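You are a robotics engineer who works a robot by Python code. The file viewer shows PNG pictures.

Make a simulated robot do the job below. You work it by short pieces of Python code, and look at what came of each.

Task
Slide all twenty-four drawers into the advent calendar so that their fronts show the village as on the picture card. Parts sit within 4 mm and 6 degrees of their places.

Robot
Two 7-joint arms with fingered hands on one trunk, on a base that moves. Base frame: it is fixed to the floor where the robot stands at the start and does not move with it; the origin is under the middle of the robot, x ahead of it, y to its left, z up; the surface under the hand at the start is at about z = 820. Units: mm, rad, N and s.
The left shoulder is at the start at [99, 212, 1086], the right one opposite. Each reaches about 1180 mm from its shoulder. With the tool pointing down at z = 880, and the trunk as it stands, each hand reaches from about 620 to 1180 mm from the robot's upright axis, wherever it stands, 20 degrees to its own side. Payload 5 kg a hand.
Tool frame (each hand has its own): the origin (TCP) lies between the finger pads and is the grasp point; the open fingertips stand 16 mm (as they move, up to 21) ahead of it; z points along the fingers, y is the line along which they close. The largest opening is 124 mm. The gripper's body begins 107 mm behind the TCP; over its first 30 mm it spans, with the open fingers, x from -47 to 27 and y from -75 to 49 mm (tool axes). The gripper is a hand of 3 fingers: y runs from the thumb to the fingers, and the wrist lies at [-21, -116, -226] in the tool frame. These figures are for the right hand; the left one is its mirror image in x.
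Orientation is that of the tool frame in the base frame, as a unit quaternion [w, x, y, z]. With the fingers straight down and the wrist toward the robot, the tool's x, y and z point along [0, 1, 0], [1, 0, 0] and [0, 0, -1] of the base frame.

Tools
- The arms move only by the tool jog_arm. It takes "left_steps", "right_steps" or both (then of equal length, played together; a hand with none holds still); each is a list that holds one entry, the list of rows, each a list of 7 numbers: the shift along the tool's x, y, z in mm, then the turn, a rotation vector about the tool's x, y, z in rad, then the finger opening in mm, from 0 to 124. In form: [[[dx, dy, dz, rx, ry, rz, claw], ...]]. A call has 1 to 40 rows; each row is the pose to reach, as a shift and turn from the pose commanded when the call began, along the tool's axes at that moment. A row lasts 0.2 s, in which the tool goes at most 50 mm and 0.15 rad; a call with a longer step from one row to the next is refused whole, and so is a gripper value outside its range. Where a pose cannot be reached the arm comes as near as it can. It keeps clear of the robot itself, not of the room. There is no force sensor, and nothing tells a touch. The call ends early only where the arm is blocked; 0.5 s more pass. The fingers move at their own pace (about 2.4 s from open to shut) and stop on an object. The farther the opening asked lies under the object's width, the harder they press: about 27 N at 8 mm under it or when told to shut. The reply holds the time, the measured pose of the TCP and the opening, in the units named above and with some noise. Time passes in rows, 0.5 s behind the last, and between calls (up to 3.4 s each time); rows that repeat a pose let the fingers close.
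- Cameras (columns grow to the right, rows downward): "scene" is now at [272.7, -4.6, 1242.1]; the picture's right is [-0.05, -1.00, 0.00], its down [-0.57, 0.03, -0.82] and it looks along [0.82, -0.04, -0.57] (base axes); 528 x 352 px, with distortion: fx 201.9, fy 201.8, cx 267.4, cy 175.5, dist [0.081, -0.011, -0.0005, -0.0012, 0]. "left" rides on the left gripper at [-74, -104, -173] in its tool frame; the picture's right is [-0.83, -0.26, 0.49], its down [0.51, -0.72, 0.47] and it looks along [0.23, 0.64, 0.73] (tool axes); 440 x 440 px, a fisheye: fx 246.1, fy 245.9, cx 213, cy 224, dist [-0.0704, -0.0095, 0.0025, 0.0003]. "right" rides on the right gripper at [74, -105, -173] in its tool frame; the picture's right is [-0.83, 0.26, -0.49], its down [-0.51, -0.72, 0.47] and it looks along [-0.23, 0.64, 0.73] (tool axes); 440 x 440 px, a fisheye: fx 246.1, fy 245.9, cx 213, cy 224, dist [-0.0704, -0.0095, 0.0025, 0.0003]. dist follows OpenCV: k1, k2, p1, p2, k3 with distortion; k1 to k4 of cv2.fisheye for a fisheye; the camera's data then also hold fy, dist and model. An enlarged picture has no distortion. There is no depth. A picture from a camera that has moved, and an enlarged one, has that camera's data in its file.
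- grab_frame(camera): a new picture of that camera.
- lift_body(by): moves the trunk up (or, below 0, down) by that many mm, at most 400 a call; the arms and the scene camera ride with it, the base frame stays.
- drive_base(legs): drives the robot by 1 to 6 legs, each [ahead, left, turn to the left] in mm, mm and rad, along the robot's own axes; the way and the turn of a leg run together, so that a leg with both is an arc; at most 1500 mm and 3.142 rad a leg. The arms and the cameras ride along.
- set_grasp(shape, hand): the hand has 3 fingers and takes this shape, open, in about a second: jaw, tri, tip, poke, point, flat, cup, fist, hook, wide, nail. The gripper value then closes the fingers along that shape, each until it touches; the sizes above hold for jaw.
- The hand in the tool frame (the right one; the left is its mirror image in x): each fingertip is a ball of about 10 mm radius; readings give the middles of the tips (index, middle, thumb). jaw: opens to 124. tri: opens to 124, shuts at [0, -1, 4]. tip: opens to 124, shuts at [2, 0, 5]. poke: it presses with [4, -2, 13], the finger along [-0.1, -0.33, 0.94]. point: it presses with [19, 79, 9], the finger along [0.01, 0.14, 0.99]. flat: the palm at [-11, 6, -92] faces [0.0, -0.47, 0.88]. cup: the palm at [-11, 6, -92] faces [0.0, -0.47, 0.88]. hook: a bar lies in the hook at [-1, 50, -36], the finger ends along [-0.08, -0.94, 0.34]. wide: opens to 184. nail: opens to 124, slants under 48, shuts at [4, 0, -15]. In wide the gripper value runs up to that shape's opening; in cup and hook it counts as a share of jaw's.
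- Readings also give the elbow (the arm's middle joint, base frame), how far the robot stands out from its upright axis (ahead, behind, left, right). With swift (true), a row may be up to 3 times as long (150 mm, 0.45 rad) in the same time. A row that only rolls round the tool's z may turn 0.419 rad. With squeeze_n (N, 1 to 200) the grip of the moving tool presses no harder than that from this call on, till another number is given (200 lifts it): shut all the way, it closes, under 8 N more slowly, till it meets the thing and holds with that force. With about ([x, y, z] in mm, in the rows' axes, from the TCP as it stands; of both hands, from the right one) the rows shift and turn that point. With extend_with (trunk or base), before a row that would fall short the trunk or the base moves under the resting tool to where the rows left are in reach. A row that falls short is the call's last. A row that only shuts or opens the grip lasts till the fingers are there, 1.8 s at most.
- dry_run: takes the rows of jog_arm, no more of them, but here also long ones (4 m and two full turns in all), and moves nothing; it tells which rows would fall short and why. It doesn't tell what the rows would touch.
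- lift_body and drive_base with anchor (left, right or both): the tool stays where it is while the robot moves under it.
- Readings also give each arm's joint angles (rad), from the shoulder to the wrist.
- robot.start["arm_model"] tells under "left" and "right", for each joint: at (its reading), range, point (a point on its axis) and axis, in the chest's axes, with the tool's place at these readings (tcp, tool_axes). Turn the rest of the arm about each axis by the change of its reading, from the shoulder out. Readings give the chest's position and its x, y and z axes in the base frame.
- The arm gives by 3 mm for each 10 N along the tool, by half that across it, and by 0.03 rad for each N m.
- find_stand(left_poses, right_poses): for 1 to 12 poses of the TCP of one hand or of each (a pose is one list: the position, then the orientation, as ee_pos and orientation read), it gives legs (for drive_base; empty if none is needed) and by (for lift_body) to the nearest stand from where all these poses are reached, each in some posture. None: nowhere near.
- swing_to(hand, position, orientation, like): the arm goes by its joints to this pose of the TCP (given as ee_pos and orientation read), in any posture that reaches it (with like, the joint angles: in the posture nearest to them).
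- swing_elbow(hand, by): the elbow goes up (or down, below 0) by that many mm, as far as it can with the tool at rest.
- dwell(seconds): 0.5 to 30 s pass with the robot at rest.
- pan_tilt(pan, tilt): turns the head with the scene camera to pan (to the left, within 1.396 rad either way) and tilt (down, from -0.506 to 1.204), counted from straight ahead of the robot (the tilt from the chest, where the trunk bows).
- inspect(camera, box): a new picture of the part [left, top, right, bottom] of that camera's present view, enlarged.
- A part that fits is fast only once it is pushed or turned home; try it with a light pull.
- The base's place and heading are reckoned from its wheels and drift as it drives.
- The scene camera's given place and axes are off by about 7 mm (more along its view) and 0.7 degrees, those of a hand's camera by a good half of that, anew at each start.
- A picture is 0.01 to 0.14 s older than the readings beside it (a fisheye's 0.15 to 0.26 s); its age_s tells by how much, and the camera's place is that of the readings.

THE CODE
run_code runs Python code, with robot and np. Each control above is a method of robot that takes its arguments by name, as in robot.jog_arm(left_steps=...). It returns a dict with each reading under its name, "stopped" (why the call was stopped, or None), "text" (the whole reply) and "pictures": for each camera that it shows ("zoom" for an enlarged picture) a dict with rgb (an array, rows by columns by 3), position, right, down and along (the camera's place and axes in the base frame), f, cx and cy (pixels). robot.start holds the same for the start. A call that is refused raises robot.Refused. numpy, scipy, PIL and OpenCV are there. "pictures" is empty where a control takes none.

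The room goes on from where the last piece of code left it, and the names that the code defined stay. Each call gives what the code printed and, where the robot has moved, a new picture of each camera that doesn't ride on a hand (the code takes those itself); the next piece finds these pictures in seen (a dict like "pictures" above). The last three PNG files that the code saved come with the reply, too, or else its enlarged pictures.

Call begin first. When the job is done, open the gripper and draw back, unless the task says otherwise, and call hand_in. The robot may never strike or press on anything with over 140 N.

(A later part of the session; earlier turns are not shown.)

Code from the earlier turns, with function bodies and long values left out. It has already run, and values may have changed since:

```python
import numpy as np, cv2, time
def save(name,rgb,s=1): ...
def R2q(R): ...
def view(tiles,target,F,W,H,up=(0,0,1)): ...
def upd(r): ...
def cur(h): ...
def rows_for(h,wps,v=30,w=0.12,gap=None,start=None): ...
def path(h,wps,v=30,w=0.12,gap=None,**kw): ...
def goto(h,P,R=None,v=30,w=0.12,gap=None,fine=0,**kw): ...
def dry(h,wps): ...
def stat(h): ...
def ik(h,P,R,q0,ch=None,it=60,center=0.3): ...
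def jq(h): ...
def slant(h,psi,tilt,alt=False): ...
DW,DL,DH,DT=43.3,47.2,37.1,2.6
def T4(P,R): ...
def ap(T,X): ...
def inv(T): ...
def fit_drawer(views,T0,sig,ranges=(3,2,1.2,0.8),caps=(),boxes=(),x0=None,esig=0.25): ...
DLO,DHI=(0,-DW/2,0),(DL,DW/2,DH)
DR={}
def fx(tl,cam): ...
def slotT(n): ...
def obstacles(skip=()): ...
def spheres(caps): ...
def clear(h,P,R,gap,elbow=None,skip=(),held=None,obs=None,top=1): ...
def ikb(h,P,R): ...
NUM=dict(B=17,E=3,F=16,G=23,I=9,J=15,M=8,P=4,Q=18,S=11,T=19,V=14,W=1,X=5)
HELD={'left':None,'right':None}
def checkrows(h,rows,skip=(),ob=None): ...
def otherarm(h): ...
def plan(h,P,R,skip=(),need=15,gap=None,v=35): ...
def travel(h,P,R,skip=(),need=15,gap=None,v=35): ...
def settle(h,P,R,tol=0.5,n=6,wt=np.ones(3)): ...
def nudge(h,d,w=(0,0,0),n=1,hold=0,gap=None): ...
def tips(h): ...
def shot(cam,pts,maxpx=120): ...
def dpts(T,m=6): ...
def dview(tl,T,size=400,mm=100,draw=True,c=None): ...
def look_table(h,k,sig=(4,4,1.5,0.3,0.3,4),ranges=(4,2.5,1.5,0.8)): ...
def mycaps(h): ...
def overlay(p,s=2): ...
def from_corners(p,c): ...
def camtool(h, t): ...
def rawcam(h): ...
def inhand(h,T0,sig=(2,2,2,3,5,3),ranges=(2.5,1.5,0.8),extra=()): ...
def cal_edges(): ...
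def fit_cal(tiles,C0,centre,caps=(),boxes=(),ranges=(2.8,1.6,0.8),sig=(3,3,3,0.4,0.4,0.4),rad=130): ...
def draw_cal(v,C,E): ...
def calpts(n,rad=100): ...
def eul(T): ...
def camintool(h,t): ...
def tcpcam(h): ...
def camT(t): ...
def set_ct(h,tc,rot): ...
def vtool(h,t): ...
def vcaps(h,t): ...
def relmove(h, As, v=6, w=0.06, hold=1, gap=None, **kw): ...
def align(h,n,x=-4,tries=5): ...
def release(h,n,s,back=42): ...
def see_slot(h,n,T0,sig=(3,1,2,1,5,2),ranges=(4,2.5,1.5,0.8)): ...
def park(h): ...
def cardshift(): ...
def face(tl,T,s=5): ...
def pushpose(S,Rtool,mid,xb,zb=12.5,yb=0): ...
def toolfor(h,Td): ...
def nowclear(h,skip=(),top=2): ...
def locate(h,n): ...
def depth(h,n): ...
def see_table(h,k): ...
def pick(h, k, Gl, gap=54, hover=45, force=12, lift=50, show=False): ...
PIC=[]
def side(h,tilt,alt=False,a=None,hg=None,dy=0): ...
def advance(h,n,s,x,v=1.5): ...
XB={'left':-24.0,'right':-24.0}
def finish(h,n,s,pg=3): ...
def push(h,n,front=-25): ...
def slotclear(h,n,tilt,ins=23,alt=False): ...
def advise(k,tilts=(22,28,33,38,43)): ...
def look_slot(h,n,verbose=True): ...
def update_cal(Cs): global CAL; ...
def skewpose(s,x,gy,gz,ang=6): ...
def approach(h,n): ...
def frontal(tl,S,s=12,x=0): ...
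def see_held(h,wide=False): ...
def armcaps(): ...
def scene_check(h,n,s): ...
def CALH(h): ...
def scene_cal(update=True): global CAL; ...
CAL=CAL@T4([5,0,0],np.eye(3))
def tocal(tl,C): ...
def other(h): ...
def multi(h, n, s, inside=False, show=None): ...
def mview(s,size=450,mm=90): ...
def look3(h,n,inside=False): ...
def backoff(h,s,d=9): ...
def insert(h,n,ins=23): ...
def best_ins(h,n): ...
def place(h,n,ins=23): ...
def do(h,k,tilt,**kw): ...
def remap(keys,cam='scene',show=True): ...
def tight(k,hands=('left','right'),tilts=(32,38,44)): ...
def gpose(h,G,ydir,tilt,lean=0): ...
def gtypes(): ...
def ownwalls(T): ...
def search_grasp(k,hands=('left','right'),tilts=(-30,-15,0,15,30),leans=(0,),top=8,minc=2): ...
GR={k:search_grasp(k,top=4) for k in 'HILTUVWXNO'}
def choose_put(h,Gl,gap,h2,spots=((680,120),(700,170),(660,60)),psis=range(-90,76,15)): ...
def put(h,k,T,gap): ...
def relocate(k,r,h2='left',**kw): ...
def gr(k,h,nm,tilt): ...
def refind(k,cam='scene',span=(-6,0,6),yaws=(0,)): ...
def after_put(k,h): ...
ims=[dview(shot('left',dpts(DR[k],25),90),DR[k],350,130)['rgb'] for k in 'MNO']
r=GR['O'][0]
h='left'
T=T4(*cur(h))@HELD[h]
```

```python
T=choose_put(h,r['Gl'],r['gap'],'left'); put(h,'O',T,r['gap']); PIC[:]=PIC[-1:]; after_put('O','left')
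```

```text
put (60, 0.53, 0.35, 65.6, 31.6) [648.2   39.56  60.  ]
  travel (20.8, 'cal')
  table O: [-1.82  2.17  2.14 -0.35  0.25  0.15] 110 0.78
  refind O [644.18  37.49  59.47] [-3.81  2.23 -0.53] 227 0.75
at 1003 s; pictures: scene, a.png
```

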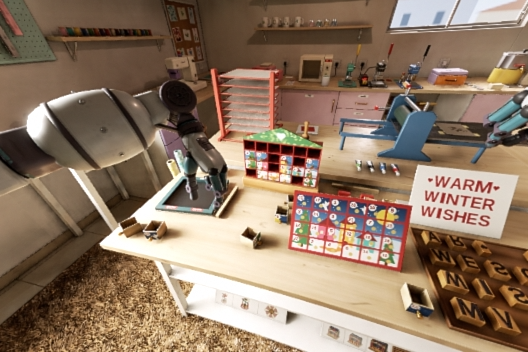

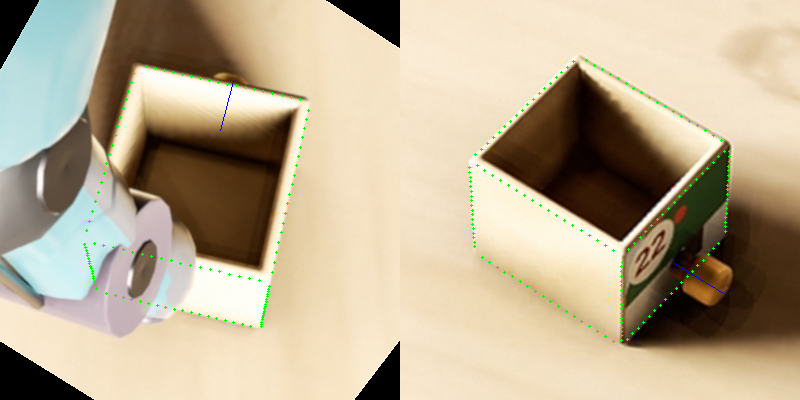

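```python
NUM.update(O=22,N=7); advise('O',(34,38))
for f in('lib13.py','lib17.py'):
    src=open(f).read().replace("tc=shot(h,calpts(n,105),200)","tc=shot(h,calpts(n,105 if SLOT[n][1]!=(0 if h=='left' else 5) else 150),200)").replace("caps=vcaps(h,tc[0]),boxes=bx)\n    if False","caps=vcaps(h,tc[0]),boxes=bx,rad=130 if SLOT[n][1]!=(0 if h=='left' else 5) else 170)\n    if False").replace("caps=vcaps(h,tl[0]),boxes=[(T,DLO,DHI)])\n    s=multi","caps=vcaps(h,tl[0]),boxes=[(T,DLO,DHI)],rad=130 if SLOT[n][1]!=(0 if h=='left' else 5) else 170)\n    s=multi"); open(f,'w').write(src); exec(src)
pick('left','O',side('left',38,a=9)); place('left',22)
```

```text
O 22 left [(34, 0.34, (35.7, 'card'), (2.9, 'knob2')), (38, 0.34, (31.3, 'card'), (2.9, 'knob2'))]
O 22 right [(34, 0.76, (-5.8, 'card'), (-1.4, 'knob15')), (38, 0.74, (-11.7, 'card'), (-0.1, 'knob15'))]
  travel (40.5, 'dO')
  table O: [-3.85  0.81  0.8   0.53  0.41  0.49] 223 0.83
  clear at grasp [(14.8, 'table'), (30.9, 'card')]
  lifted: gap 39.2 39.0 fit [-0.38  0.8   0.26 -0.67  1.48 -0.94] 0.74 ypr [59.29  2.14  0.15] tips [  6.34 -28.92  27.     4.6   28.92  29.87]
  ins 24 (4.9, 'knob15')
  travel (17.3, 'knob13')
  corner err [-6.77  1.67  0.9 ] ypr [ 6.65 -6.52 -1.53] | own cal [ 2.7  -2.36 -1.21] 46 0.76; scene cal 261 0.88; right cal 247 0.85; pts [91, 32, 145] good 0.66 shift [ 0.75  0.39 -0.43 -1.81 -0.31  0.52]
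  corner err [ 0.32 -0.85  1.24] ypr [ 5.93 -6.59 -0.21] | own cal [ 1.34 -2.86 -1.96] 50 0.76; scene cal 248 0.84; right cal 237 0.85; pts [89, 33, 142] good 0.66 shift [ 0.26  0.52  0.7  -0.14 -0.48 -0.05]
  corner err [0.96 0.55 1.55] ypr [ 5.78 -6.66 -0.38] | own cal [ 2.36 -2.62 -0.27] 48 0.60; scene cal 249 0.87; right cal 237 0.84; pts [89, 32, 142] good 0.67 shift [ 0.19 -0.06 -0.02 -0.21 -0.04 -0.25]
  corner err [-0.64  0.28  0.34] ypr [ 6.66 -6.2  -0.81] | own cal [ 1.13 -2.89 -1.05] 47 0.79; scene cal 250 0.86; right cal 238 0.87; pts [92, 33, 143] good 0.62 shift [-0.53  0.05 -0.19 -0.34  0.41  0.93]
  entered? corner [  6.83 -22.41   2.4 ] far [-1.74 21.2  38.12] ypr [ 4.43 -8.23 -1.32] cal moved 1.1 | own cal [ 3.02 -4.02  0.11] 51 0.75; scene cal 239 0.86; right cal 233 0.88; pts [86, 33, 113] good 0.61 shift [ 1.78 -0.14  0.6  -0.79 -1.86 -3.57]
POOR FIT own cal [ 0.65 -3.57 -0.74] 35 0.83; scene cal 210 0.82; right cal 233 0.82; pts [92, 53, 78] good 0.56 shift [-2.57  1.   -0.02  0.09 -0.15  2.45]
Traceback (most recent call last):
  File "code90", line 5, in <module>
    pick('left','O',side('left',38,a=9)); place('left',22)
                                          ~~~~~^^^^^^^^^^^
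Stop
at 1030 s; pictures: scene, a.png
```

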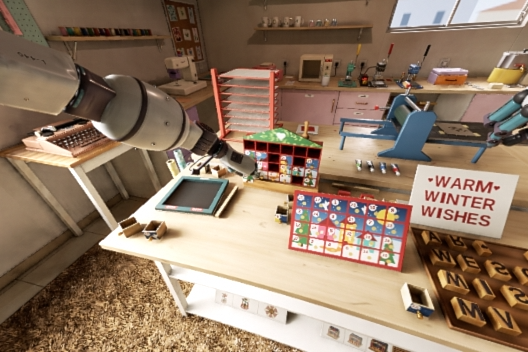

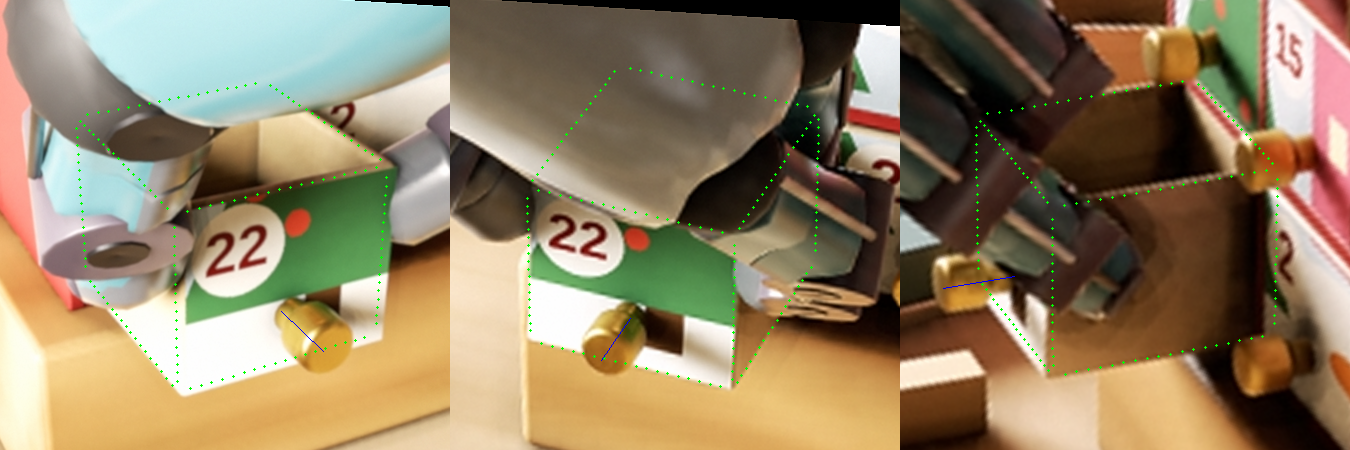

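```python
h,n='left',22
tl=shot(h,dpts(T4(*cur(h))@HELD[h],9),150); TP=vtool(h,tl[0]); T=TP@HELD[h]
tc=shot(h,calpts(n,400),150); C,j=fit_cal(tc,CALH(h),slotT(n)[:3,3]+[0,0,20],caps=vcaps(h,tl[0]),boxes=[(T,DLO,DHI)],rad=400); print(j['x'],j['n'],j['good'])
s=multi(h,n,dict(T=T,C=C,S=C@slotT(n),j=j,TP=TP,tl=tl),True); print(s['txt'],ap(s['L'],[DL,0,0]),eul(s['L']))
Vs=[v for k_,v in s['V'].items() if k_!='own']
Tj,i=fit_drawer([v[0] for v in Vs],s['Tj'],(3,3,3,2,2,2),(2.8,1.8,1.1,0.8),caps=[v[1] for v in Vs],boxes=[(CAL,(0.5,-150,0),(60,150,180))],perview=True); L=inv(CAL@slotT(n))@Tj; print(i['good'],ap(L,[DL,0,0]),eul(L))
v=view(tc+tl,ap(C,[0,60,60]),700,800,600); draw_cal(v,C,j['E']); save('a.png',v['rgb'])
```

```text
[ 0.66 -3.16 -1.4   0.01 -0.53 -0.1 ] 183 0.7868852459016393
 scene cal 208 0.84; right cal 233 0.81; pts [100, 72, 83] good 0.66 shift [-4.38  0.77  0.16  0.43  0.42  2.99] [ 2.42 -0.19  0.5 ] [1.56 1.24 0.35]
0.7610062893081762 [ 2.67 -0.21  0.55] [1.4  0.85 0.2 ]
at 1030 s; pictures: a.png
```

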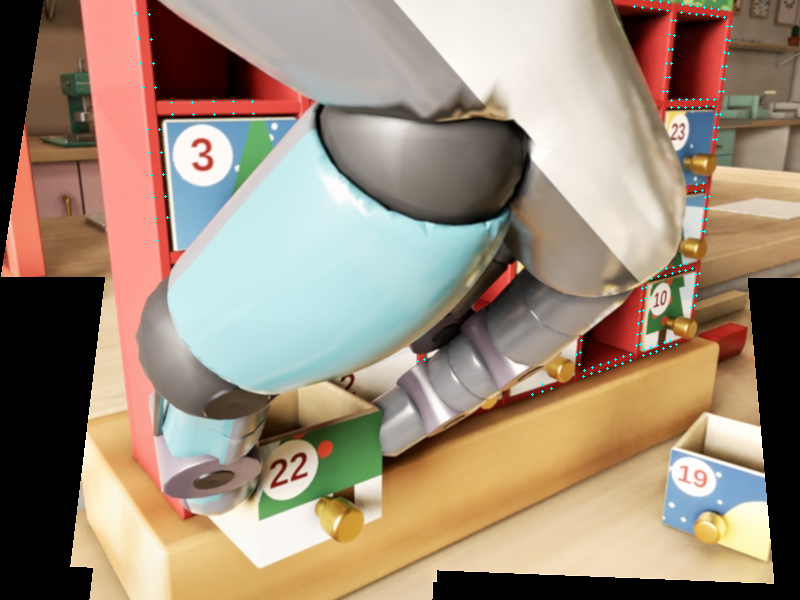

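```python
for f in('lib13.py','lib17.py'):
    src=open(f).read().replace("else 5) else 150),200)","else 5) else 400),190)").replace("else 5) else 170)","else 5) else 400)"); open(f,'w').write(src); exec(src)
def carry(h,n,s,ins,v=2.5):
    I=np.eye(3); a=eul(s['L']); Rl=s['L'][:3,:3] if np.abs(a).max()<1.2 else I
    relmove(h,inv(s['TP'])@s['S']@T4(np.array([ins,0,1.2])-Rl@[DL,0,0],Rl)@inv(HELD[h]),v=v,hold=1)
HELD[h]=inv(s['TP'])@s['T']; carry(h,n,s,7,1.5)
s=look3(h,n,True); rear=ap(s['L'],[DL,0,0]); print(s['txt'],rear,eul(s['L']))
if rear[0]>5:
    carry(h,n,s,23); TP,S,C,j,tc=locate(h,n); L=inv(S)@TP@HELD[h]; print(ap(L,[DL,0,0]),j['x']); s.update(TP=TP,S=S,C=C,L=L,T=TP@HELD[h])
    if ap(L,[DL,0,0])[0]>19: finish(h,n,s); save('a.png',np.hstack(PIC))
```

```text
own cal [ 0.94 -2.09  0.08] 178 0.59; scene cal 213 0.80; right cal 231 0.81; pts [97, 51, 73] good 0.62 shift [ 0.5   0.27 -0.6   0.08  1.89 -0.07] [ 5.52  0.31 -0.08] [ 0.21  2.31 -0.02]
[22.92 -0.39  1.1 ] [ 1.51  0.12 -1.62  0.07 -0.47 -0.15]
  depth of 22: front [-0.65  0.27  0.  ] yaw -0.8 score 48/86 cal [ 0.33 -0.71 -0.9 ] 0.69
  DONE 22 -0.6 xb -19.1 clear (9.4, 'plinth') tips [ -4.    3.9   4.9   1.6 -12.    4.3]
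at 1051 s; pictures: scene, a.png
```

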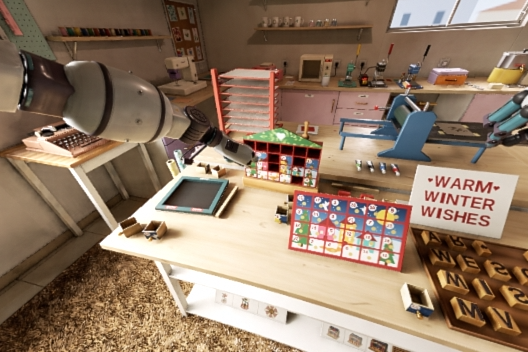

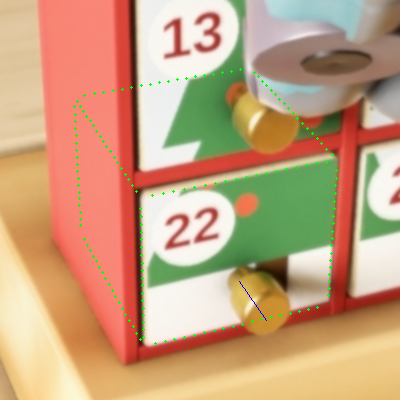

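```python
print(park('left'))
GR['V']=search_grasp('V',hands=('right',),tilts=(-15,0,15),top=6)
r=GR['V'][0]; h='right'
pick(h,'V',r['Gl'],gap=r['gap'],sidegrasp=False,wd=r['wd'],force=10); HELD[h]=inv(r['Gl']); save('a.png',np.hstack(PIC)); print(nowclear(h,top=4))
```

```text
(48.0, 'knob3')
V 14 [ 805. -274.  -82.] [('r', 'side35+1', 0, 0, (12.9, 'strip2'), 0.78), ('r', 'side35+1', 15, 0, (12.9, 'strip2'), 0.86), ('r', 'wf-1', 0, 0, (26.6, 'strip2'), 0.65), ('r', 'wf-1', -15, 0, (24.0, 'strip2'), 0.88), ('r', 'fb10-1', 15, 0, (12.3, 'dW'), 0.39), ('r', 'fb10-1', 0, 0, (9.9, 'dW'), 0.61)]
  travel (41.7, 'dV')
  table V: [-0.15 -2.96  1.04 -0.09  0.48  0.92] 197 0.84
  clear at grasp [(13.2, 'strip2'), (16.5, 'table')]
  lifted: gap 36.9 36.8 fit [-0.36 -0.85 -2.63 -4.17  1.26  0.91] 0.73 ypr [-80.08   1.82  -3.99] tips [ 34.98  29.9   31.8   35.75 -30.41  28.13]
[(29.1, 'dW'), (41.0, 'strip2'), (50.5, 'table'), (51.3, 'red1')]
at 1072 s; pictures: scene, a.png
```

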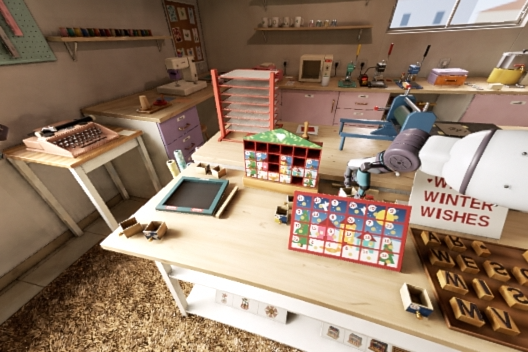

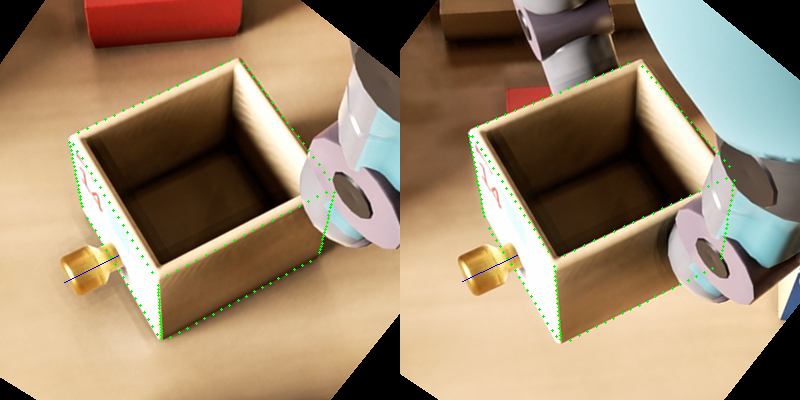

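```python
def use_measured(h):
    T,i,tl,TP=see_held(h,True); T,i2=fit_drawer([tl],T,(1,1,1,2,2,2),(1.5,1,0.8),caps=vcaps(h,tl[0])); print('  held',i['x'],round(i2['good'],2))
    if i2['good']>0.7: HELD[h]=inv(TP)@T
use_measured(h)
T=choose_put(h,inv(HELD[h]),r['gap'],'left',spots=((700,160),),psis=range(-45,31,15)); put(h,'V',T,r['gap']); PIC[:]=PIC[-1:]; after_put('V','right')
```

```text
held [-1.24 -2.14 -0.28 -0.92  0.21 -0.49] 0.91
  put (-30, 0.81, 0.63, 20.0, 43.3) [679.56 171.8  -30.  ]
  travel (23.6, 'card')
  table V: [ 0.45  0.56  0.11  0.02  0.05 -1.34] 206 0.84
  refind V [680.11 173.38 -31.49] [-0.32  1.03 -1.49] 227 0.85
at 1093 s; pictures: scene, a.png
```

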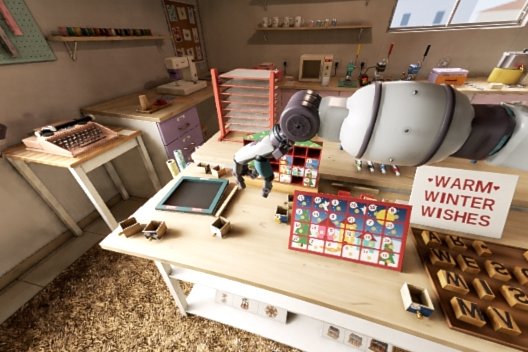

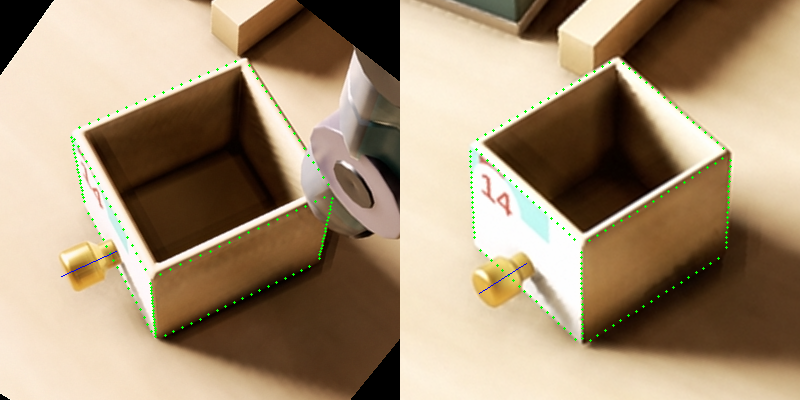

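```python
GR['X']=search_grasp('X',hands=('right',),tilts=(-15,0),top=6)
r=gr('X','right','fb0+1',-15)
pick(h,'X',r['Gl'],gap=r['gap'],sidegrasp=False,wd=r['wd'],force=10); save('a.png',np.hstack(PIC)); print(nowclear(h,top=4))
```

```text
X 5 [ 767. -439.  -16.] [('r', 'fb10+1', 0, 0, (15.3, 'sign'), 0.78), ('r', 'fb0+1', -15, 0, (21.8, 'strip2'), 0.73), ('r', 'fb10+1', -15, 0, (21.8, 'strip2'), 0.71), ('r', 'fb-10+1', -15, 0, (18.5, 'sign'), 0.74), ('r', 'wf+1', 0, 0, (13.8, 'sign'), 0.71), ('r', 'wf+1', -15, 0, (16.1, 'card'), 0.71)]
  travel (28.5, 'sign')
  table X: [-2.97 -0.51 -1.37  0.36  0.09  0.33] 207 0.77
  clear at grasp [(18.8, 'table'), (21.8, 'strip2')]
  lifted: gap 41.7 41.5 fit [-3.23  0.68  0.3  -0.78 -1.16  0.4 ] 0.72 ypr [-14.79  -0.82  -0.7 ] tips [57.82 -1.35 27.75 -4.53 -1.09 30.81]
[(22.9, 'sign'), (23.4, 'dW'), (46.5, 'strip2'), (46.7, 'red2')]
at 1110 s; pictures: scene, a.png
```

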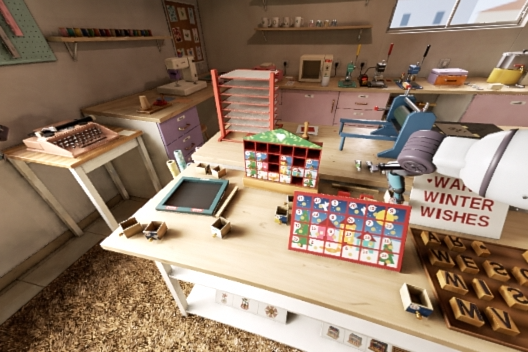

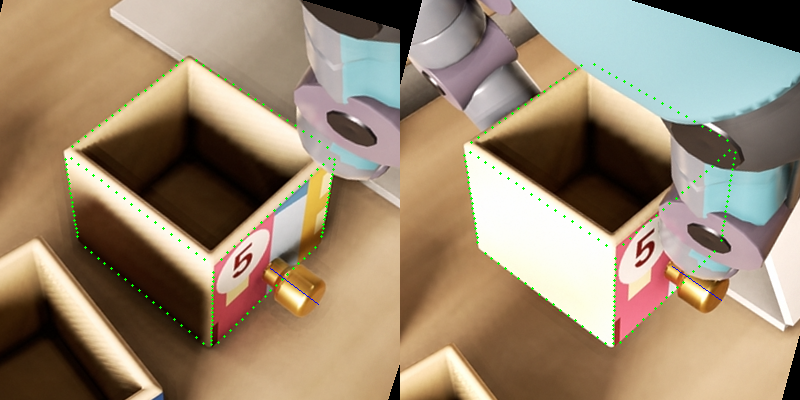

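```python
HELD[h]=inv(r['Gl'])
T=choose_put(h,r['Gl'],r['gap'],'left',spots=((720,55),(640,40),(690,50)),psis=range(-15,46,15)); put(h,'X',T,r['gap']); PIC[:]=PIC[-1:]; after_put('X','right')
GR['W']=search_grasp('W',hands=('right',),tilts=(-15,0,15),top=6)
```

```text
put (15, 0.54, 0.4, 54.6, 26.9) [697.2   48.89  15.  ]
  travel (22.3, 'sign')
  table X: [-2.29  0.48  1.83 -0.37  0.16 -0.18] 211 0.76
  refind X [696.14  47.72  15.31] [-1.33 -0.72  0.31] 228 0.65
W 1 [ 778. -368.  -26.] [('r', 'side12+1', 0, 0, (33.0, 'strip2'), 0.95), ('r', 'side23.6+1', 0, 0, (29.2, 'sign'), 0.94), ('r', 'side35+1', 0, 0, (20.2, 'sign'), 0.92), ('r', 'side12+1', -15, 0, (26.8, 'card'), 0.9), ('r', 'side23.6+1', -15, 0, (28.5, 'card'), 0.93), ('r', 'side35+1', -15, 0, (26.0, 'red2'), 0.97)]
at 1129 s; pictures: scene, a.png
```

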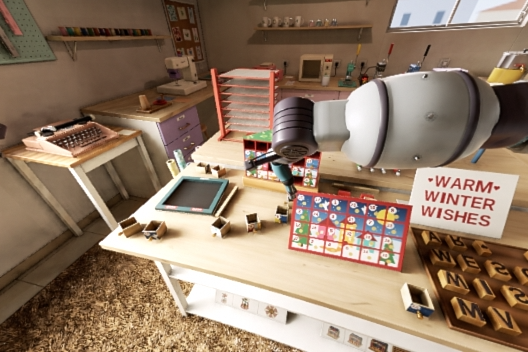

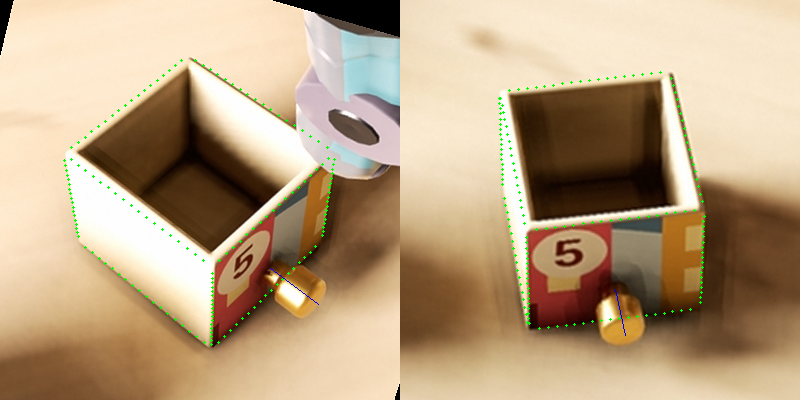

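```python
r=gr('W','right','side23.6+1',0)
pick(h,'W',r['Gl'],gap=r['gap'],sidegrasp=False,wd=r['wd'],force=10); HELD[h]=inv(r['Gl']); print(nowclear(h,top=3)); use_measured(h)
T=choose_put(h,inv(HELD[h]),r['gap'],'left',spots=((590,-10),(600,10)),psis=range(-45,46,15)); put(h,'W',T,r['gap']); after_put('W','right')
```

```text
travel (33.0, 'card')
  table W: [ 1.43  1.1  -6.31  0.41  0.46  0.31] 174 0.79
  clear at grasp [(16.6, 'table'), (27.1, 'sign')]
  lifted: gap 39.3 39.3 fit [-0.41 -0.37  2.98 -1.01 -0.63  0.77] 0.85 ypr [-24.88  -0.18  -0.34] tips [ 23.56  29.9   23.35  24.48 -29.25  24.19]
[(35.9, 'red2'), (41.7, 'table'), (41.9, 'strip2')]
  held [-0.41 -0.37  2.98 -1.01 -0.63  0.77] 0.84
  put (-30, 0.4, 0.34, 41.1, 63.3) [579.56  21.8  -30.  ]
  travel (45.0, 'table')
  table W: [ 0.87 -2.04 -5.32 -0.21  0.33 -0.58] 167 0.87
  refind W [578.4   20.43 -30.69] [-0.32 -2.05 -0.69] 227 0.83
at 1164 s; pictures: scene, a.png
```

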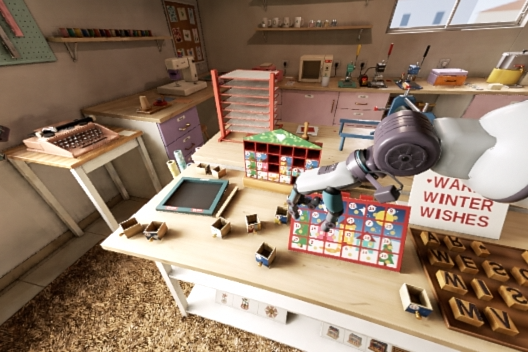

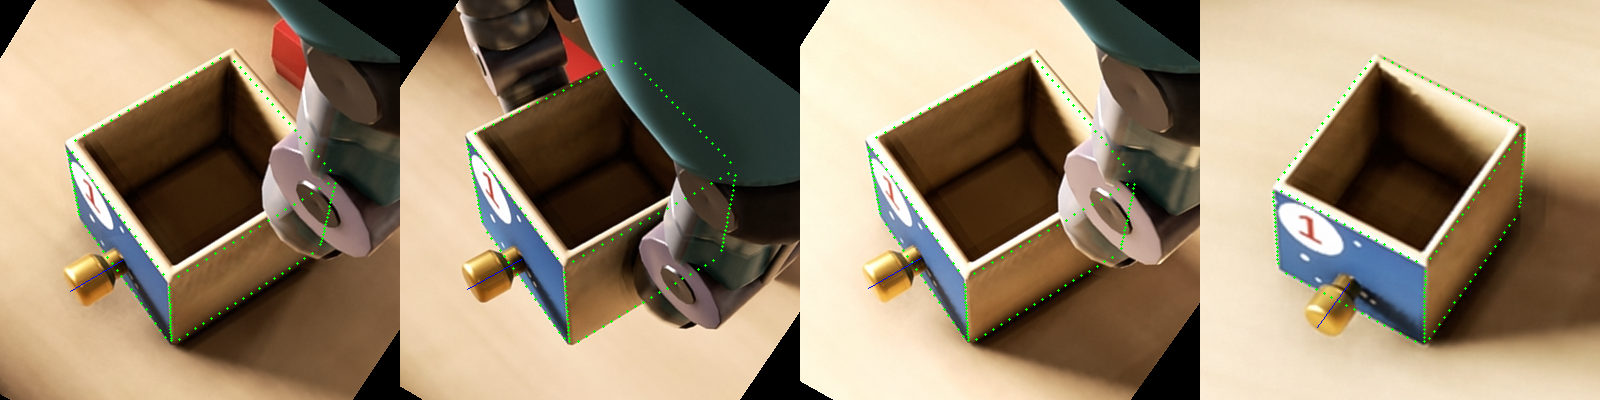

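```python
print(park('right')); robot.dwell(seconds=0.5); print('card',cardshift()); C,sc,j=scene_cal()
advise('V',(26,29,32,35,38)); advise('X',(32,38,42))
```

```text
(86.6, 'card')
card [(0.0, -0.5, 0.98), (0.0, -0.5, 0.99)]
  scene cal [ 0.52  0.2  -0.11  0.07 -0.3  -0.23] 699 0.83 [914.   -46.19 -16.56]
V 14 left [(26, 0.72, (42.3, 'strip'), (-4.2, 'knob12')), (29, 0.7, (42.4, 'strip'), (-3.1, 'knob12')), (32, 0.68, (42.4, 'strip'), (-2.1, 'knob12')), (35, 0.66, (42.4, 'strip'), (-1.1, 'knob12')), (38, 0.65, (42.5, 'strip'), (-0.1, 'knob12'))]
V 14 right [(26, 0.64, (43.3, 'strip'), (-4.2, 'knob16')), (29, 0.63, (43.2, 'strip'), (-3.1, 'knob16')), (32, 0.62, (43.2, 'strip'), (-2.1, 'knob16')), (35, 0.61, (43.1, 'strip'), (-1.1, 'knob16')), (38, 0.61, (43.1, 'strip'), (-2.6, 'card'))]
X 5 left [(32, 0.44, (26.6, 'dI'), (-2.1, 'knob24')), (38, 0.41, (27.1, 'dI'), (-0.1, 'knob24')), (42, 0.39, (27.4, 'dI'), (1.2, 'knob24'))]
X 5 right [(32, 0.62, (27.3, 'dI'), (-2.1, 'knob21')), (38, 0.58, (28.1, 'dI'), (-0.1, 'knob21')), (42, 0.55, (28.7, 'dI'), (1.2, 'knob21'))]
at 1170 s; pictures: scene, 2692_zoom.png, 2694_zoom.png, 2695_zoom.png
```

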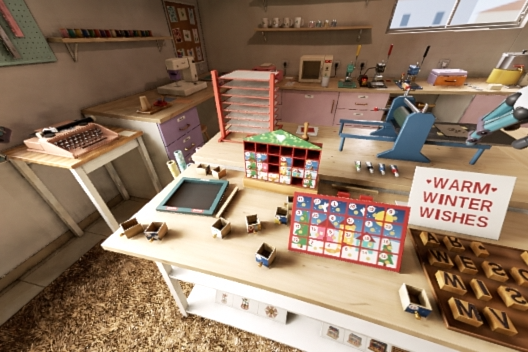

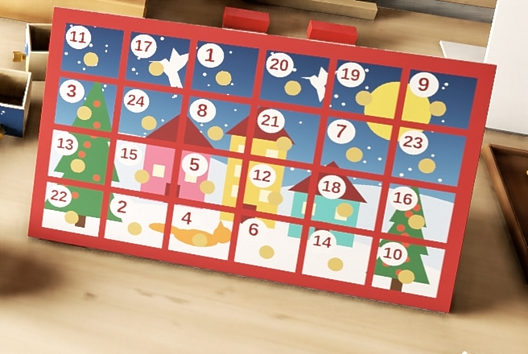

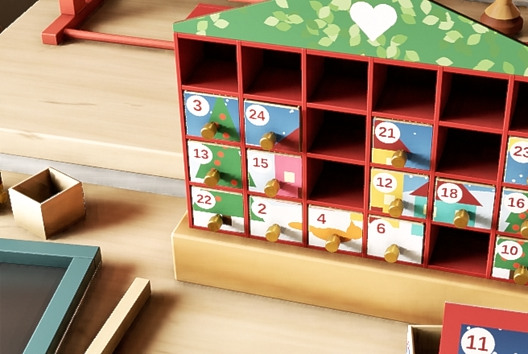

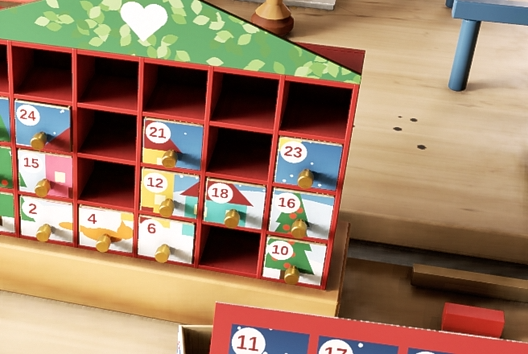

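```python
update_cal([CAL,C])
def cardclear(h,n,tilt,a=8):
    Gl=side(h,tilt,a=a); S=CAL@slotT(n); ob={'card':obstacles()['card']}; R=S[:3,:3]@Gl[:3,:3]; sg=1 if h=='right' else -1
    As=[S@T4([x,0,1.3],np.eye(3))@Gl for x in(-DL,-DL+22,-DL-22)]+[pushpose(S,R,np.array([0,0,5.]),x) for x in(-62,-20)]+[S@skewpose(sg,x,2,z)@Gl for x,z in((-24,14),(-16,2),(5,1))]
    return [clear(h,A[:3,3],A[:3,:3],43,obs=ob)[0] for A in As]
for t_ in(32,35,38,41): print(t_,cardclear('left',14,t_))
```

```text
32 [60.9, 82.4, 39.4, 35.5, 76.5, 21.7, 26.4, 46.0]
35 [55.4, 76.6, 33.9, 29.9, 70.7, 15.8, 20.8, 40.2]
38 [49.9, 70.9, 28.5, 24.6, 65.1, 10.2, 15.5, 34.6]
41 [44.5, 65.5, 23.3, 19.4, 59.7, 5.1, 10.4, 29.3]
at 1170 s; pictures: none, as the robot has not moved
```

```python
pick('left','V',side('left',35,a=8.5)); place('left',14)
```

```text
travel (40.5, 'dV')
  table V: [-2.42  1.8   0.38 -0.07 -0.17  0.86] 212 0.87
  clear at grasp [(15.2, 'table'), (43.3, 'strip')]
  lifted: gap 41.2 41.2 fit [-0.97  0.85  0.41  0.84  0.87  0.24] 0.94 ypr [-30.59   0.68   0.74] tips [  7.69 -29.72  25.42   7.94  29.72  27.63]
  ins 20 (2.7, 'knob12')
  travel (11.5, 'card')
  corner err [-7.06 -3.    3.37] ypr [ 4.61 -4.29 -0.9 ] | own cal [ 0.89 -0.86 -0.55] 146 0.79; scene cal 148 0.97; right cal 340 0.92; pts [101, 29, 120] good 0.74 shift [-0.36  0.15  0.28 -1.38  0.1  -1.68]
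  corner err [ 0.09  0.73 -0.62] ypr [ 6.57 -5.71 -1.09] | own cal [ 0.4  -1.41 -1.16] 142 0.84; scene cal 151 0.98; right cal 336 0.92; pts [100, 23, 119] good 0.73 shift [ 0.38 -0.36 -0.66 -0.89  0.03  0.48]
  entered? corner [  7.11 -21.6    1.41] far [-0.99 21.34 38.03] ypr [ 6.35 -5.15 -0.43] cal moved -0.7 | own cal [-0.07 -0.83 -0.92] 140 0.87; scene cal 135 0.96; right cal 305 0.93; pts [100, 29, 81] good 0.75 shift [-0.35  0.32  0.31  0.64  0.63 -0.23]
  straight: rear [ 3.86 -0.17  0.5 ] corners x [3.72 3.32 4.   3.6 ] ypr [-0.37 -0.61  0.41] cal moved -1.4 | own cal [-0.7  -1.09  0.09] 131 0.82; scene cal 145 0.92; right cal 293 0.90; pts [101, 73, 70] good 0.71 shift [ 0.17  0.02 -0.12  0.31  0.02  0.08]
  carried: rear [21.84 -0.83  1.94] cal moved -1.2
  depth of 14: front [ 0.49 -0.06 -0.  ] yaw -0.3 score 58/65 cal [-1.    0.87 -1.26] 0.88
  DONE 14 0.5 xb -19.1 clear (9.8, 'plinth') tips [ -4.5   4.3   4.8   0.4 -11.    4. ]
at 1217 s; pictures: scene, a.png
```

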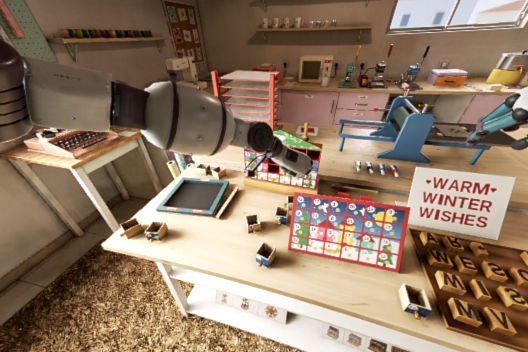

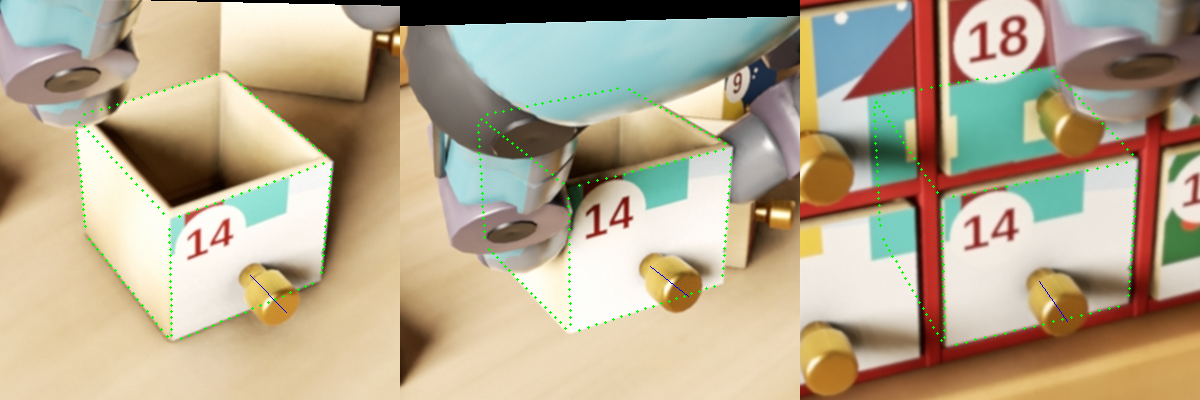

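```python
XB['left']=-19.4
pick('left','X',side('left',40,a=9)); place('left',5)
```

```text
NO PLAN None 24.6 40.5
Traceback (most recent call last):
  File "code101", line 3, in <module>
    pick('left','X',side('left',40,a=9)); place('left',5)
    ~~~~^^^^^^^^^^^^^^^^^^^^^^^^^^^^^^^^
Stop
at 1217 s; pictures: none, as the robot has not moved
```

```python
stat('left'); h='left'; A=DR['X']@side('left',40,a=9); P,R=A[:3,3]+[0,0,60],A[:3,:3]
print(dry(h,[(P,R)])); q=jq(h)
for Pi,Ri,g in rows_for(h,[(P,R)],30,0.13,54):
    q,e,mg,pts=ik(h,Pi,Ri,q,it=16,center=0.1); print(q,round(e,1),round(mg,2))
print(ikb(h,P,R)[:3])
```

```text
left [ 840.6 -104.5  965.9] gap 0.0 [[-4.5, 4.3, 4.8], [13.3, -4.2, -61.0], [0.4, -11.0, 4.0]] q [ 2.34  0.41 -2.11  1.58 -1.01  0.28  1.86] elb [514.0, 372.5, 1326.0]
every row is in reach
left fingertips at the last pose, as now bent (base frame): [[703.0, 44.0, 908.0], [674.0, 46.0, 967.0], [702.0, 60.0, 912.0]]
[ 2.44  0.39 -2.26  1.67 -1.07  0.14  2.04] 0.0 0.3
[ 2.58  0.3  -2.49  1.75 -1.04 -0.07  2.18] 0.0 0.08
[ 2.66  0.25 -2.57  1.83 -0.77 -0.19  2.02] 36.5 0.0
[ 2.67  0.28 -2.57  1.91 -0.47 -0.26  1.74] 55.0 0.0
[ 2.67  0.32 -2.57  1.98 -0.22 -0.33  1.49] 40.8 0.0
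[ 2.65  0.39 -2.57  2.04 -0.04 -0.42  1.31] 15.2 0.0
[ 2.62  0.45 -2.56  2.11  0.06 -0.51  1.19] 0.0 0.01
[ 2.59  0.52 -2.52  2.16  0.14 -0.61  1.09] 0.0 0.05
(array([ 1.69,  0.84, -1.44,  2.16,  0.59, -0.94, -0.01]), np.float64(2.1481435592578144e-13), 0.3493421144185995)
at 1217 s; pictures: scene
```

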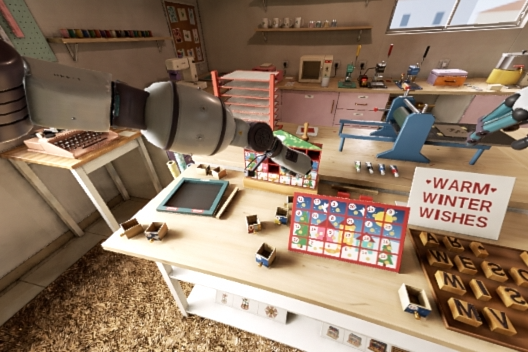

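```python
P,R=cur(h); goto(h,P-CAL[:3,0]*25+[0,40,70],R,v=15); stat(h)
r=upd(robot.swing_elbow(hand=h,by=-120)); print(r['stopped']); stat(h); print(nowclear(h))
```

```text
left [ 814.1  -55.7 1035.4] gap 0.0 [[-3.3, 6.0, 4.7], [13.2, -2.6, -70.5], [0.8, -9.7, 3.1]] q [ 2.47  0.53 -2.1   1.7  -0.99  0.35  1.88] elb [478.8, 425.0, 1366.6]
None
left [ 814.   -55.8 1037. ] gap 0.0 [[-3.3, 6.0, 4.7], [13.2, -2.6, -70.5], [0.8, -9.7, 3.1]] q [ 2.15  0.62 -1.66  1.7  -1.43  0.64  2.1 ] elb [485.6, 459.6, 1249.4]
[(79.6, 'cal'), (79.6, 'gable')]
at 1221 s; pictures: scene
```

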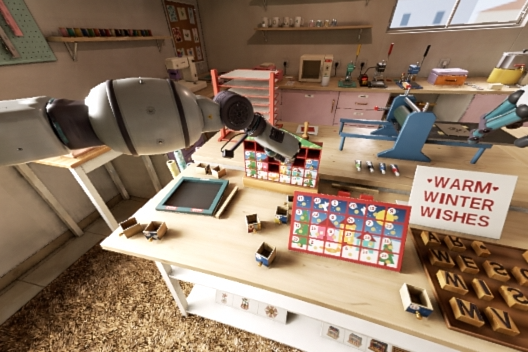

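```python
P,R=cur(h); Pf=np.array([700,120,1220.]); print(dry(h,[(P+[-30,30,120],R),(Pf,R)]))
path(h,[(P+[-30,30,120],R),(Pf,R)],v=25); stat(h)
Pt=np.array([660,330,1200.]); Rt=slant('left',-15,35); q,e,mg,pts=ikb(h,Pt,Rt); print(q,e,mg,pts[3])
r=upd(robot.swing_to(hand=h,position=Pt.tolist(),orientation=R2q(Rt),like=q.tolist())); print(r['stopped']); stat(h)
```

```text
every row is in reach
left fingertips at the last pose, as now bent (base frame): [[700.0, 113.0, 1213.0], [669.0, 130.0, 1284.0], [706.0, 127.0, 1218.0]]
left [ 701.6  119.4 1218.4] gap 0.0 [[-3.3, 6.0, 4.7], [13.2, -2.6, -70.5], [0.8, -9.7, 3.1]] q [ 2.29  1.01 -1.44  1.97 -1.19  0.94  2.02] elb [351.5, 600.2, 1294.0]
[ 1.85  1.31 -0.94  1.89  2.12 -1.26 -1.43] 2.842170943040401e-14 0.6188821044283266 [ 227.71  664.55 1213.98]
None
left [ 660.1  330.4 1199.7] gap 0.0 [[-3.3, 6.0, 4.7], [13.2, -2.6, -70.5], [0.8, -9.7, 3.1]] q [ 1.82  1.3  -0.91  1.9   2.1  -1.26 -1.42] elb [230.5, 665.2, 1212.4]
at 1231 s; pictures: scene
```

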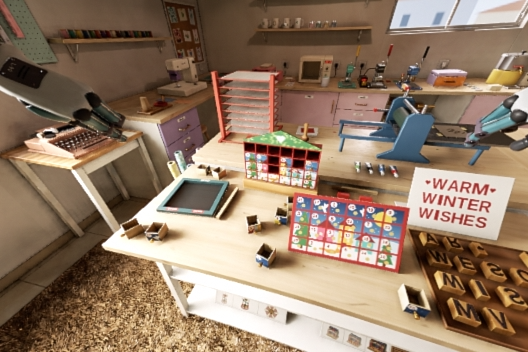

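```python
pick('left','X',side('left',40,a=9)); place('left',5); stat('left')
```

```text
travel (40.5, 'dX')
  table X: [-3.51  1.71 -1.47  0.11  0.73  0.  ] 227 0.69
  clear at grasp [(15.1, 'table'), (26.9, 'dI')]
  lifted: gap 37.3 37.3 fit [-0.89  1.77 -1.02  0.96  0.82 -0.27] 0.83 ypr [14.96  1.41  0.85] tips [  8.15 -29.06  27.44   7.53  29.06  28.54]
  ins 21 (3.2, 'knob24')
  travel (25.8, 'knob15')
  corner err [-6.54 -1.94  2.1 ] ypr [ 5.93 -6.91 -1.75] | own cal [-0.67 -0.39 -1.15] 239 0.84; scene cal 329 0.92; right cal 421 0.81; pts [107, 42, 130] good 0.72 shift [-1.42  1.06  0.79 -1.66 -0.99 -0.28]
  corner err [ 0.21 -0.71  0.35] ypr [ 6.23 -6.15 -0.69] | own cal [-1.38 -1.06 -1.47] 238 0.91; scene cal 326 0.93; right cal 416 0.84; pts [107, 43, 129] good 0.73 shift [ 0.06 -0.07 -0.19 -0.71 -0.05 -0.04]
  entered? corner [  6.92 -21.76   0.99] far [-1.57 20.92 37.85] ypr [ 5.74 -6.48 -0.01] cal moved 0.7 | own cal [-0.33 -1.4  -1.99] 243 0.91; scene cal 330 0.92; right cal 401 0.78; pts [108, 47, 97] good 0.85 shift [-0.37 -0.33  0.01  0.64 -0.31 -0.46]
  straight: rear [ 4.11 -0.43  0.73] corners x [4.36 3.9  3.87 3.41] ypr [ 0.66 -0.7  -0.4 ] cal moved 0.5 | own cal [-0.55 -0.68 -1.22] 202 0.86; scene cal 325 0.92; right cal 396 0.78; pts [110, 98, 73] good 0.74 shift [-0.18  0.71  0.07 -0.29 -0.87  0.9 ]
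  carried: rear [21.26  0.27  0.76] cal moved 0.1
  depth of 5: front [-1.19  0.02 -0.  ] yaw -1.2 score 50/86 cal [-0.05 -0.38 -1.01] 0.83
  DONE 5 -1.2 xb -19.4 clear (11.1, 'knob12') tips [ -3.9   4.4   5.3   1.  -12.1   4. ]
left [ 867.9   -8.9 1007.8] gap 0.0 [[-3.9, 4.4, 5.3], [13.7, -4.1, -56.7], [1.0, -12.1, 4.0]] q [ 1.85  0.61 -1.31  1.56  1.64 -0.84 -1.26] elb [478.7, 458.7, 1147.9]
at 1272 s; pictures: scene, a.png
```

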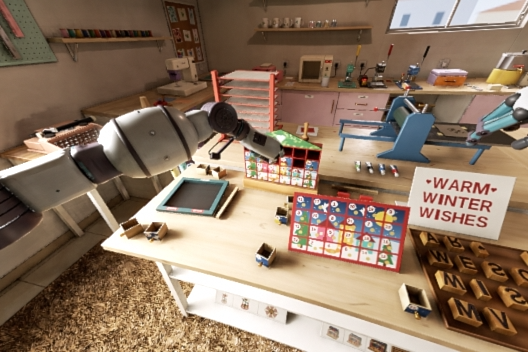

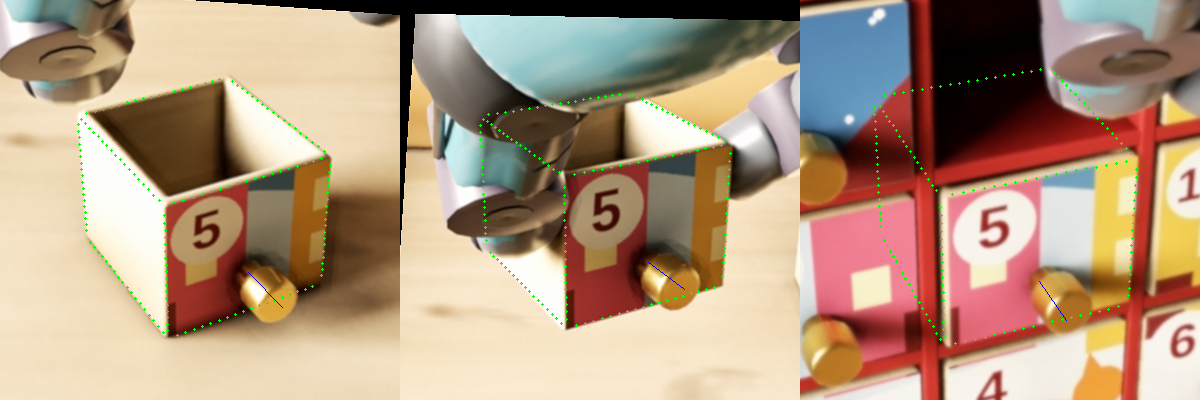

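```python
GR['N']=search_grasp('N',hands=('left',),tilts=(-15,0,15),top=6)
r=[x for x in GR['N'] if x['tilt']==0][0] if False else GR['N'][0]
relocate('N',r,spots=((700,160),(720,100))); after_put('N','left')
```

```text
N 7 [1057.  220.  142.] [('l', 'fb-10-1', 15, 0, (15.5, 'chase'), 0.8), ('l', 'fb-10-1', 0, 0, (15.5, 'chase'), 0.43), ('l', 'fb0-1', 0, 0, (11.2, 'chase'), 0.52), ('l', 'fb0-1', 15, 0, (11.2, 'chase'), 0.84), ('l', 'wf-1', 15, 0, (23.4, 'back'), 0.73), ('l', 'side12-1', -15, 0, (10.3, 'dM'), 0.79)]
  travel (32.4, 'cal')
  table N: [ 2.07  1.33  1.68 -0.07  0.25 -0.48] 234 0.71
  clear at grasp [(15.5, 'chase'), (19.0, 'table')]
  lifted: gap 43.7 43.7 fit [ 1.52  0.6   1.03 -0.72 -0.52  0.03] 0.82 ypr [141.3   -0.65  -0.74] tips [ -9.45 -11.02  27.79  53.26 -11.71  27.9 ]
  put (60, 0.82, 0.46, 39.8, 47.5) [708.2   79.56  60.  ]
  travel (30.5, 'chase')
  table N: [-0.07  1.36  0.81 -0.28  0.31  1.06] 234 0.74
  refind N [708.2   76.83  60.03] [-2.37 -1.35  0.03] 227 0.75
at 1301 s; pictures: scene, a.png
```

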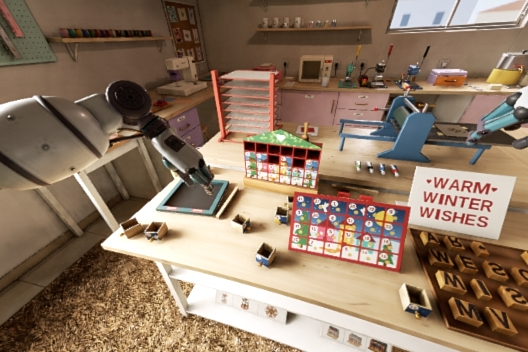

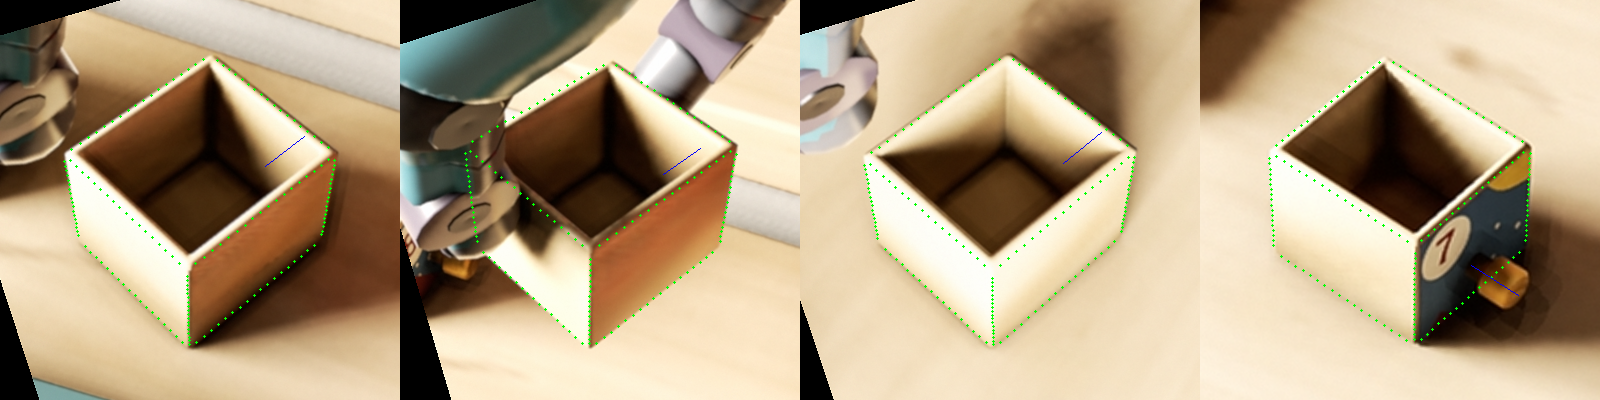

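```python
advise('N',(30,34))
pick('left','N',side('left',32,a=10)); place('left',7); stat('left')
```

```text
N 7 left [(30, 0.46, (51.2, 'dI'), (2.9, 'knob23')), (34, 0.45, (48.5, 'dI'), (2.9, 'knob23'))]
N 7 right [(30, 0.78, (-12.1, 'card'), (2.9, 'knob21')), (34, 0.82, (-20.0, 'card'), (2.9, 'knob21'))]
  travel (40.5, 'dN')
  table N: [-2.58  0.7   1.42  0.56  0.48  0.18] 200 0.81
  clear at grasp [(14.8, 'table'), (50.8, 'dI')]
  lifted: gap 39.2 39.2 fit [-1.75  0.85  0.94  0.8   0.42 -0.88] 0.84 ypr [58.47  0.99  1.21] tips [ 10.64 -30.05  26.07  10.05  30.05  26.39]
  ins 24 (2.8, 'cal')
  travel (25.8, 'knob21')
  corner err [-6.04 -0.37  3.08] ypr [ 7.03 -6.69 -1.95] | own cal [-1.73 -0.73  0.39] 221 0.86; scene cal 216 0.88; right cal 326 0.86; pts [108, 114, 121] good 0.71 shift [-1.11  0.36  1.04 -2.29 -0.77  0.68]
  corner err [ 0.02 -0.43  0.02] ypr [ 5.75 -6.85  0.33] | own cal [ 0.12  0.33 -0.77] 222 0.86; scene cal 228 0.86; right cal 302 0.86; pts [108, 121, 118] good 0.66 shift [-0.04  0.13  0.16  0.25 -0.99 -0.29]
  entered? corner [  7.86 -20.81   2.34] far [-2.73 21.2  39.41] ypr [ 6.82 -8.47  0.5 ] cal moved 0.2 | own cal [-0.68 -0.39  0.06] 231 0.86; scene cal 254 0.87; right cal 251 0.84; pts [108, 122, 89] good 0.71 shift [-0.12  0.27  0.58  0.4  -1.56  1.15]
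  straight: rear [ 4.81 -0.97  0.01] corners x [4.71 4.97 4.91 5.17] ypr [-0.26  0.4  -0.28] cal moved -0.4 | own cal [-1.23 -0.52 -0.46] 210 0.80; scene cal 318 0.86; right cal 221 0.80; pts [107, 160, 68] good 0.79 shift [ 0.41 -0.14 -0.56 -0.2   0.27 -0.17]
  carried: rear [23.99 -0.59  1.13] cal moved 0.8
  depth of 7: front [-0.6   0.18  0.  ] yaw -0.7 score 47/66 cal [0.27 0.4  0.34] 0.76
  DONE 7 -0.6 xb -19.4 clear (11.0, 'knob23') tips [ -3.6   5.1   5.5   0.9 -10.8   4.2]
left [ 840.4 -100.9 1052.6] gap 0.0 [[-3.6, 5.1, 5.5], [13.3, -3.9, -57.0], [0.9, -10.8, 4.2]] q [ 1.97  0.43 -1.34  1.46  1.71 -1.   -1.1 ] elb [521.5, 383.6, 1189.0]
at 1343 s; pictures: scene, a.png
```

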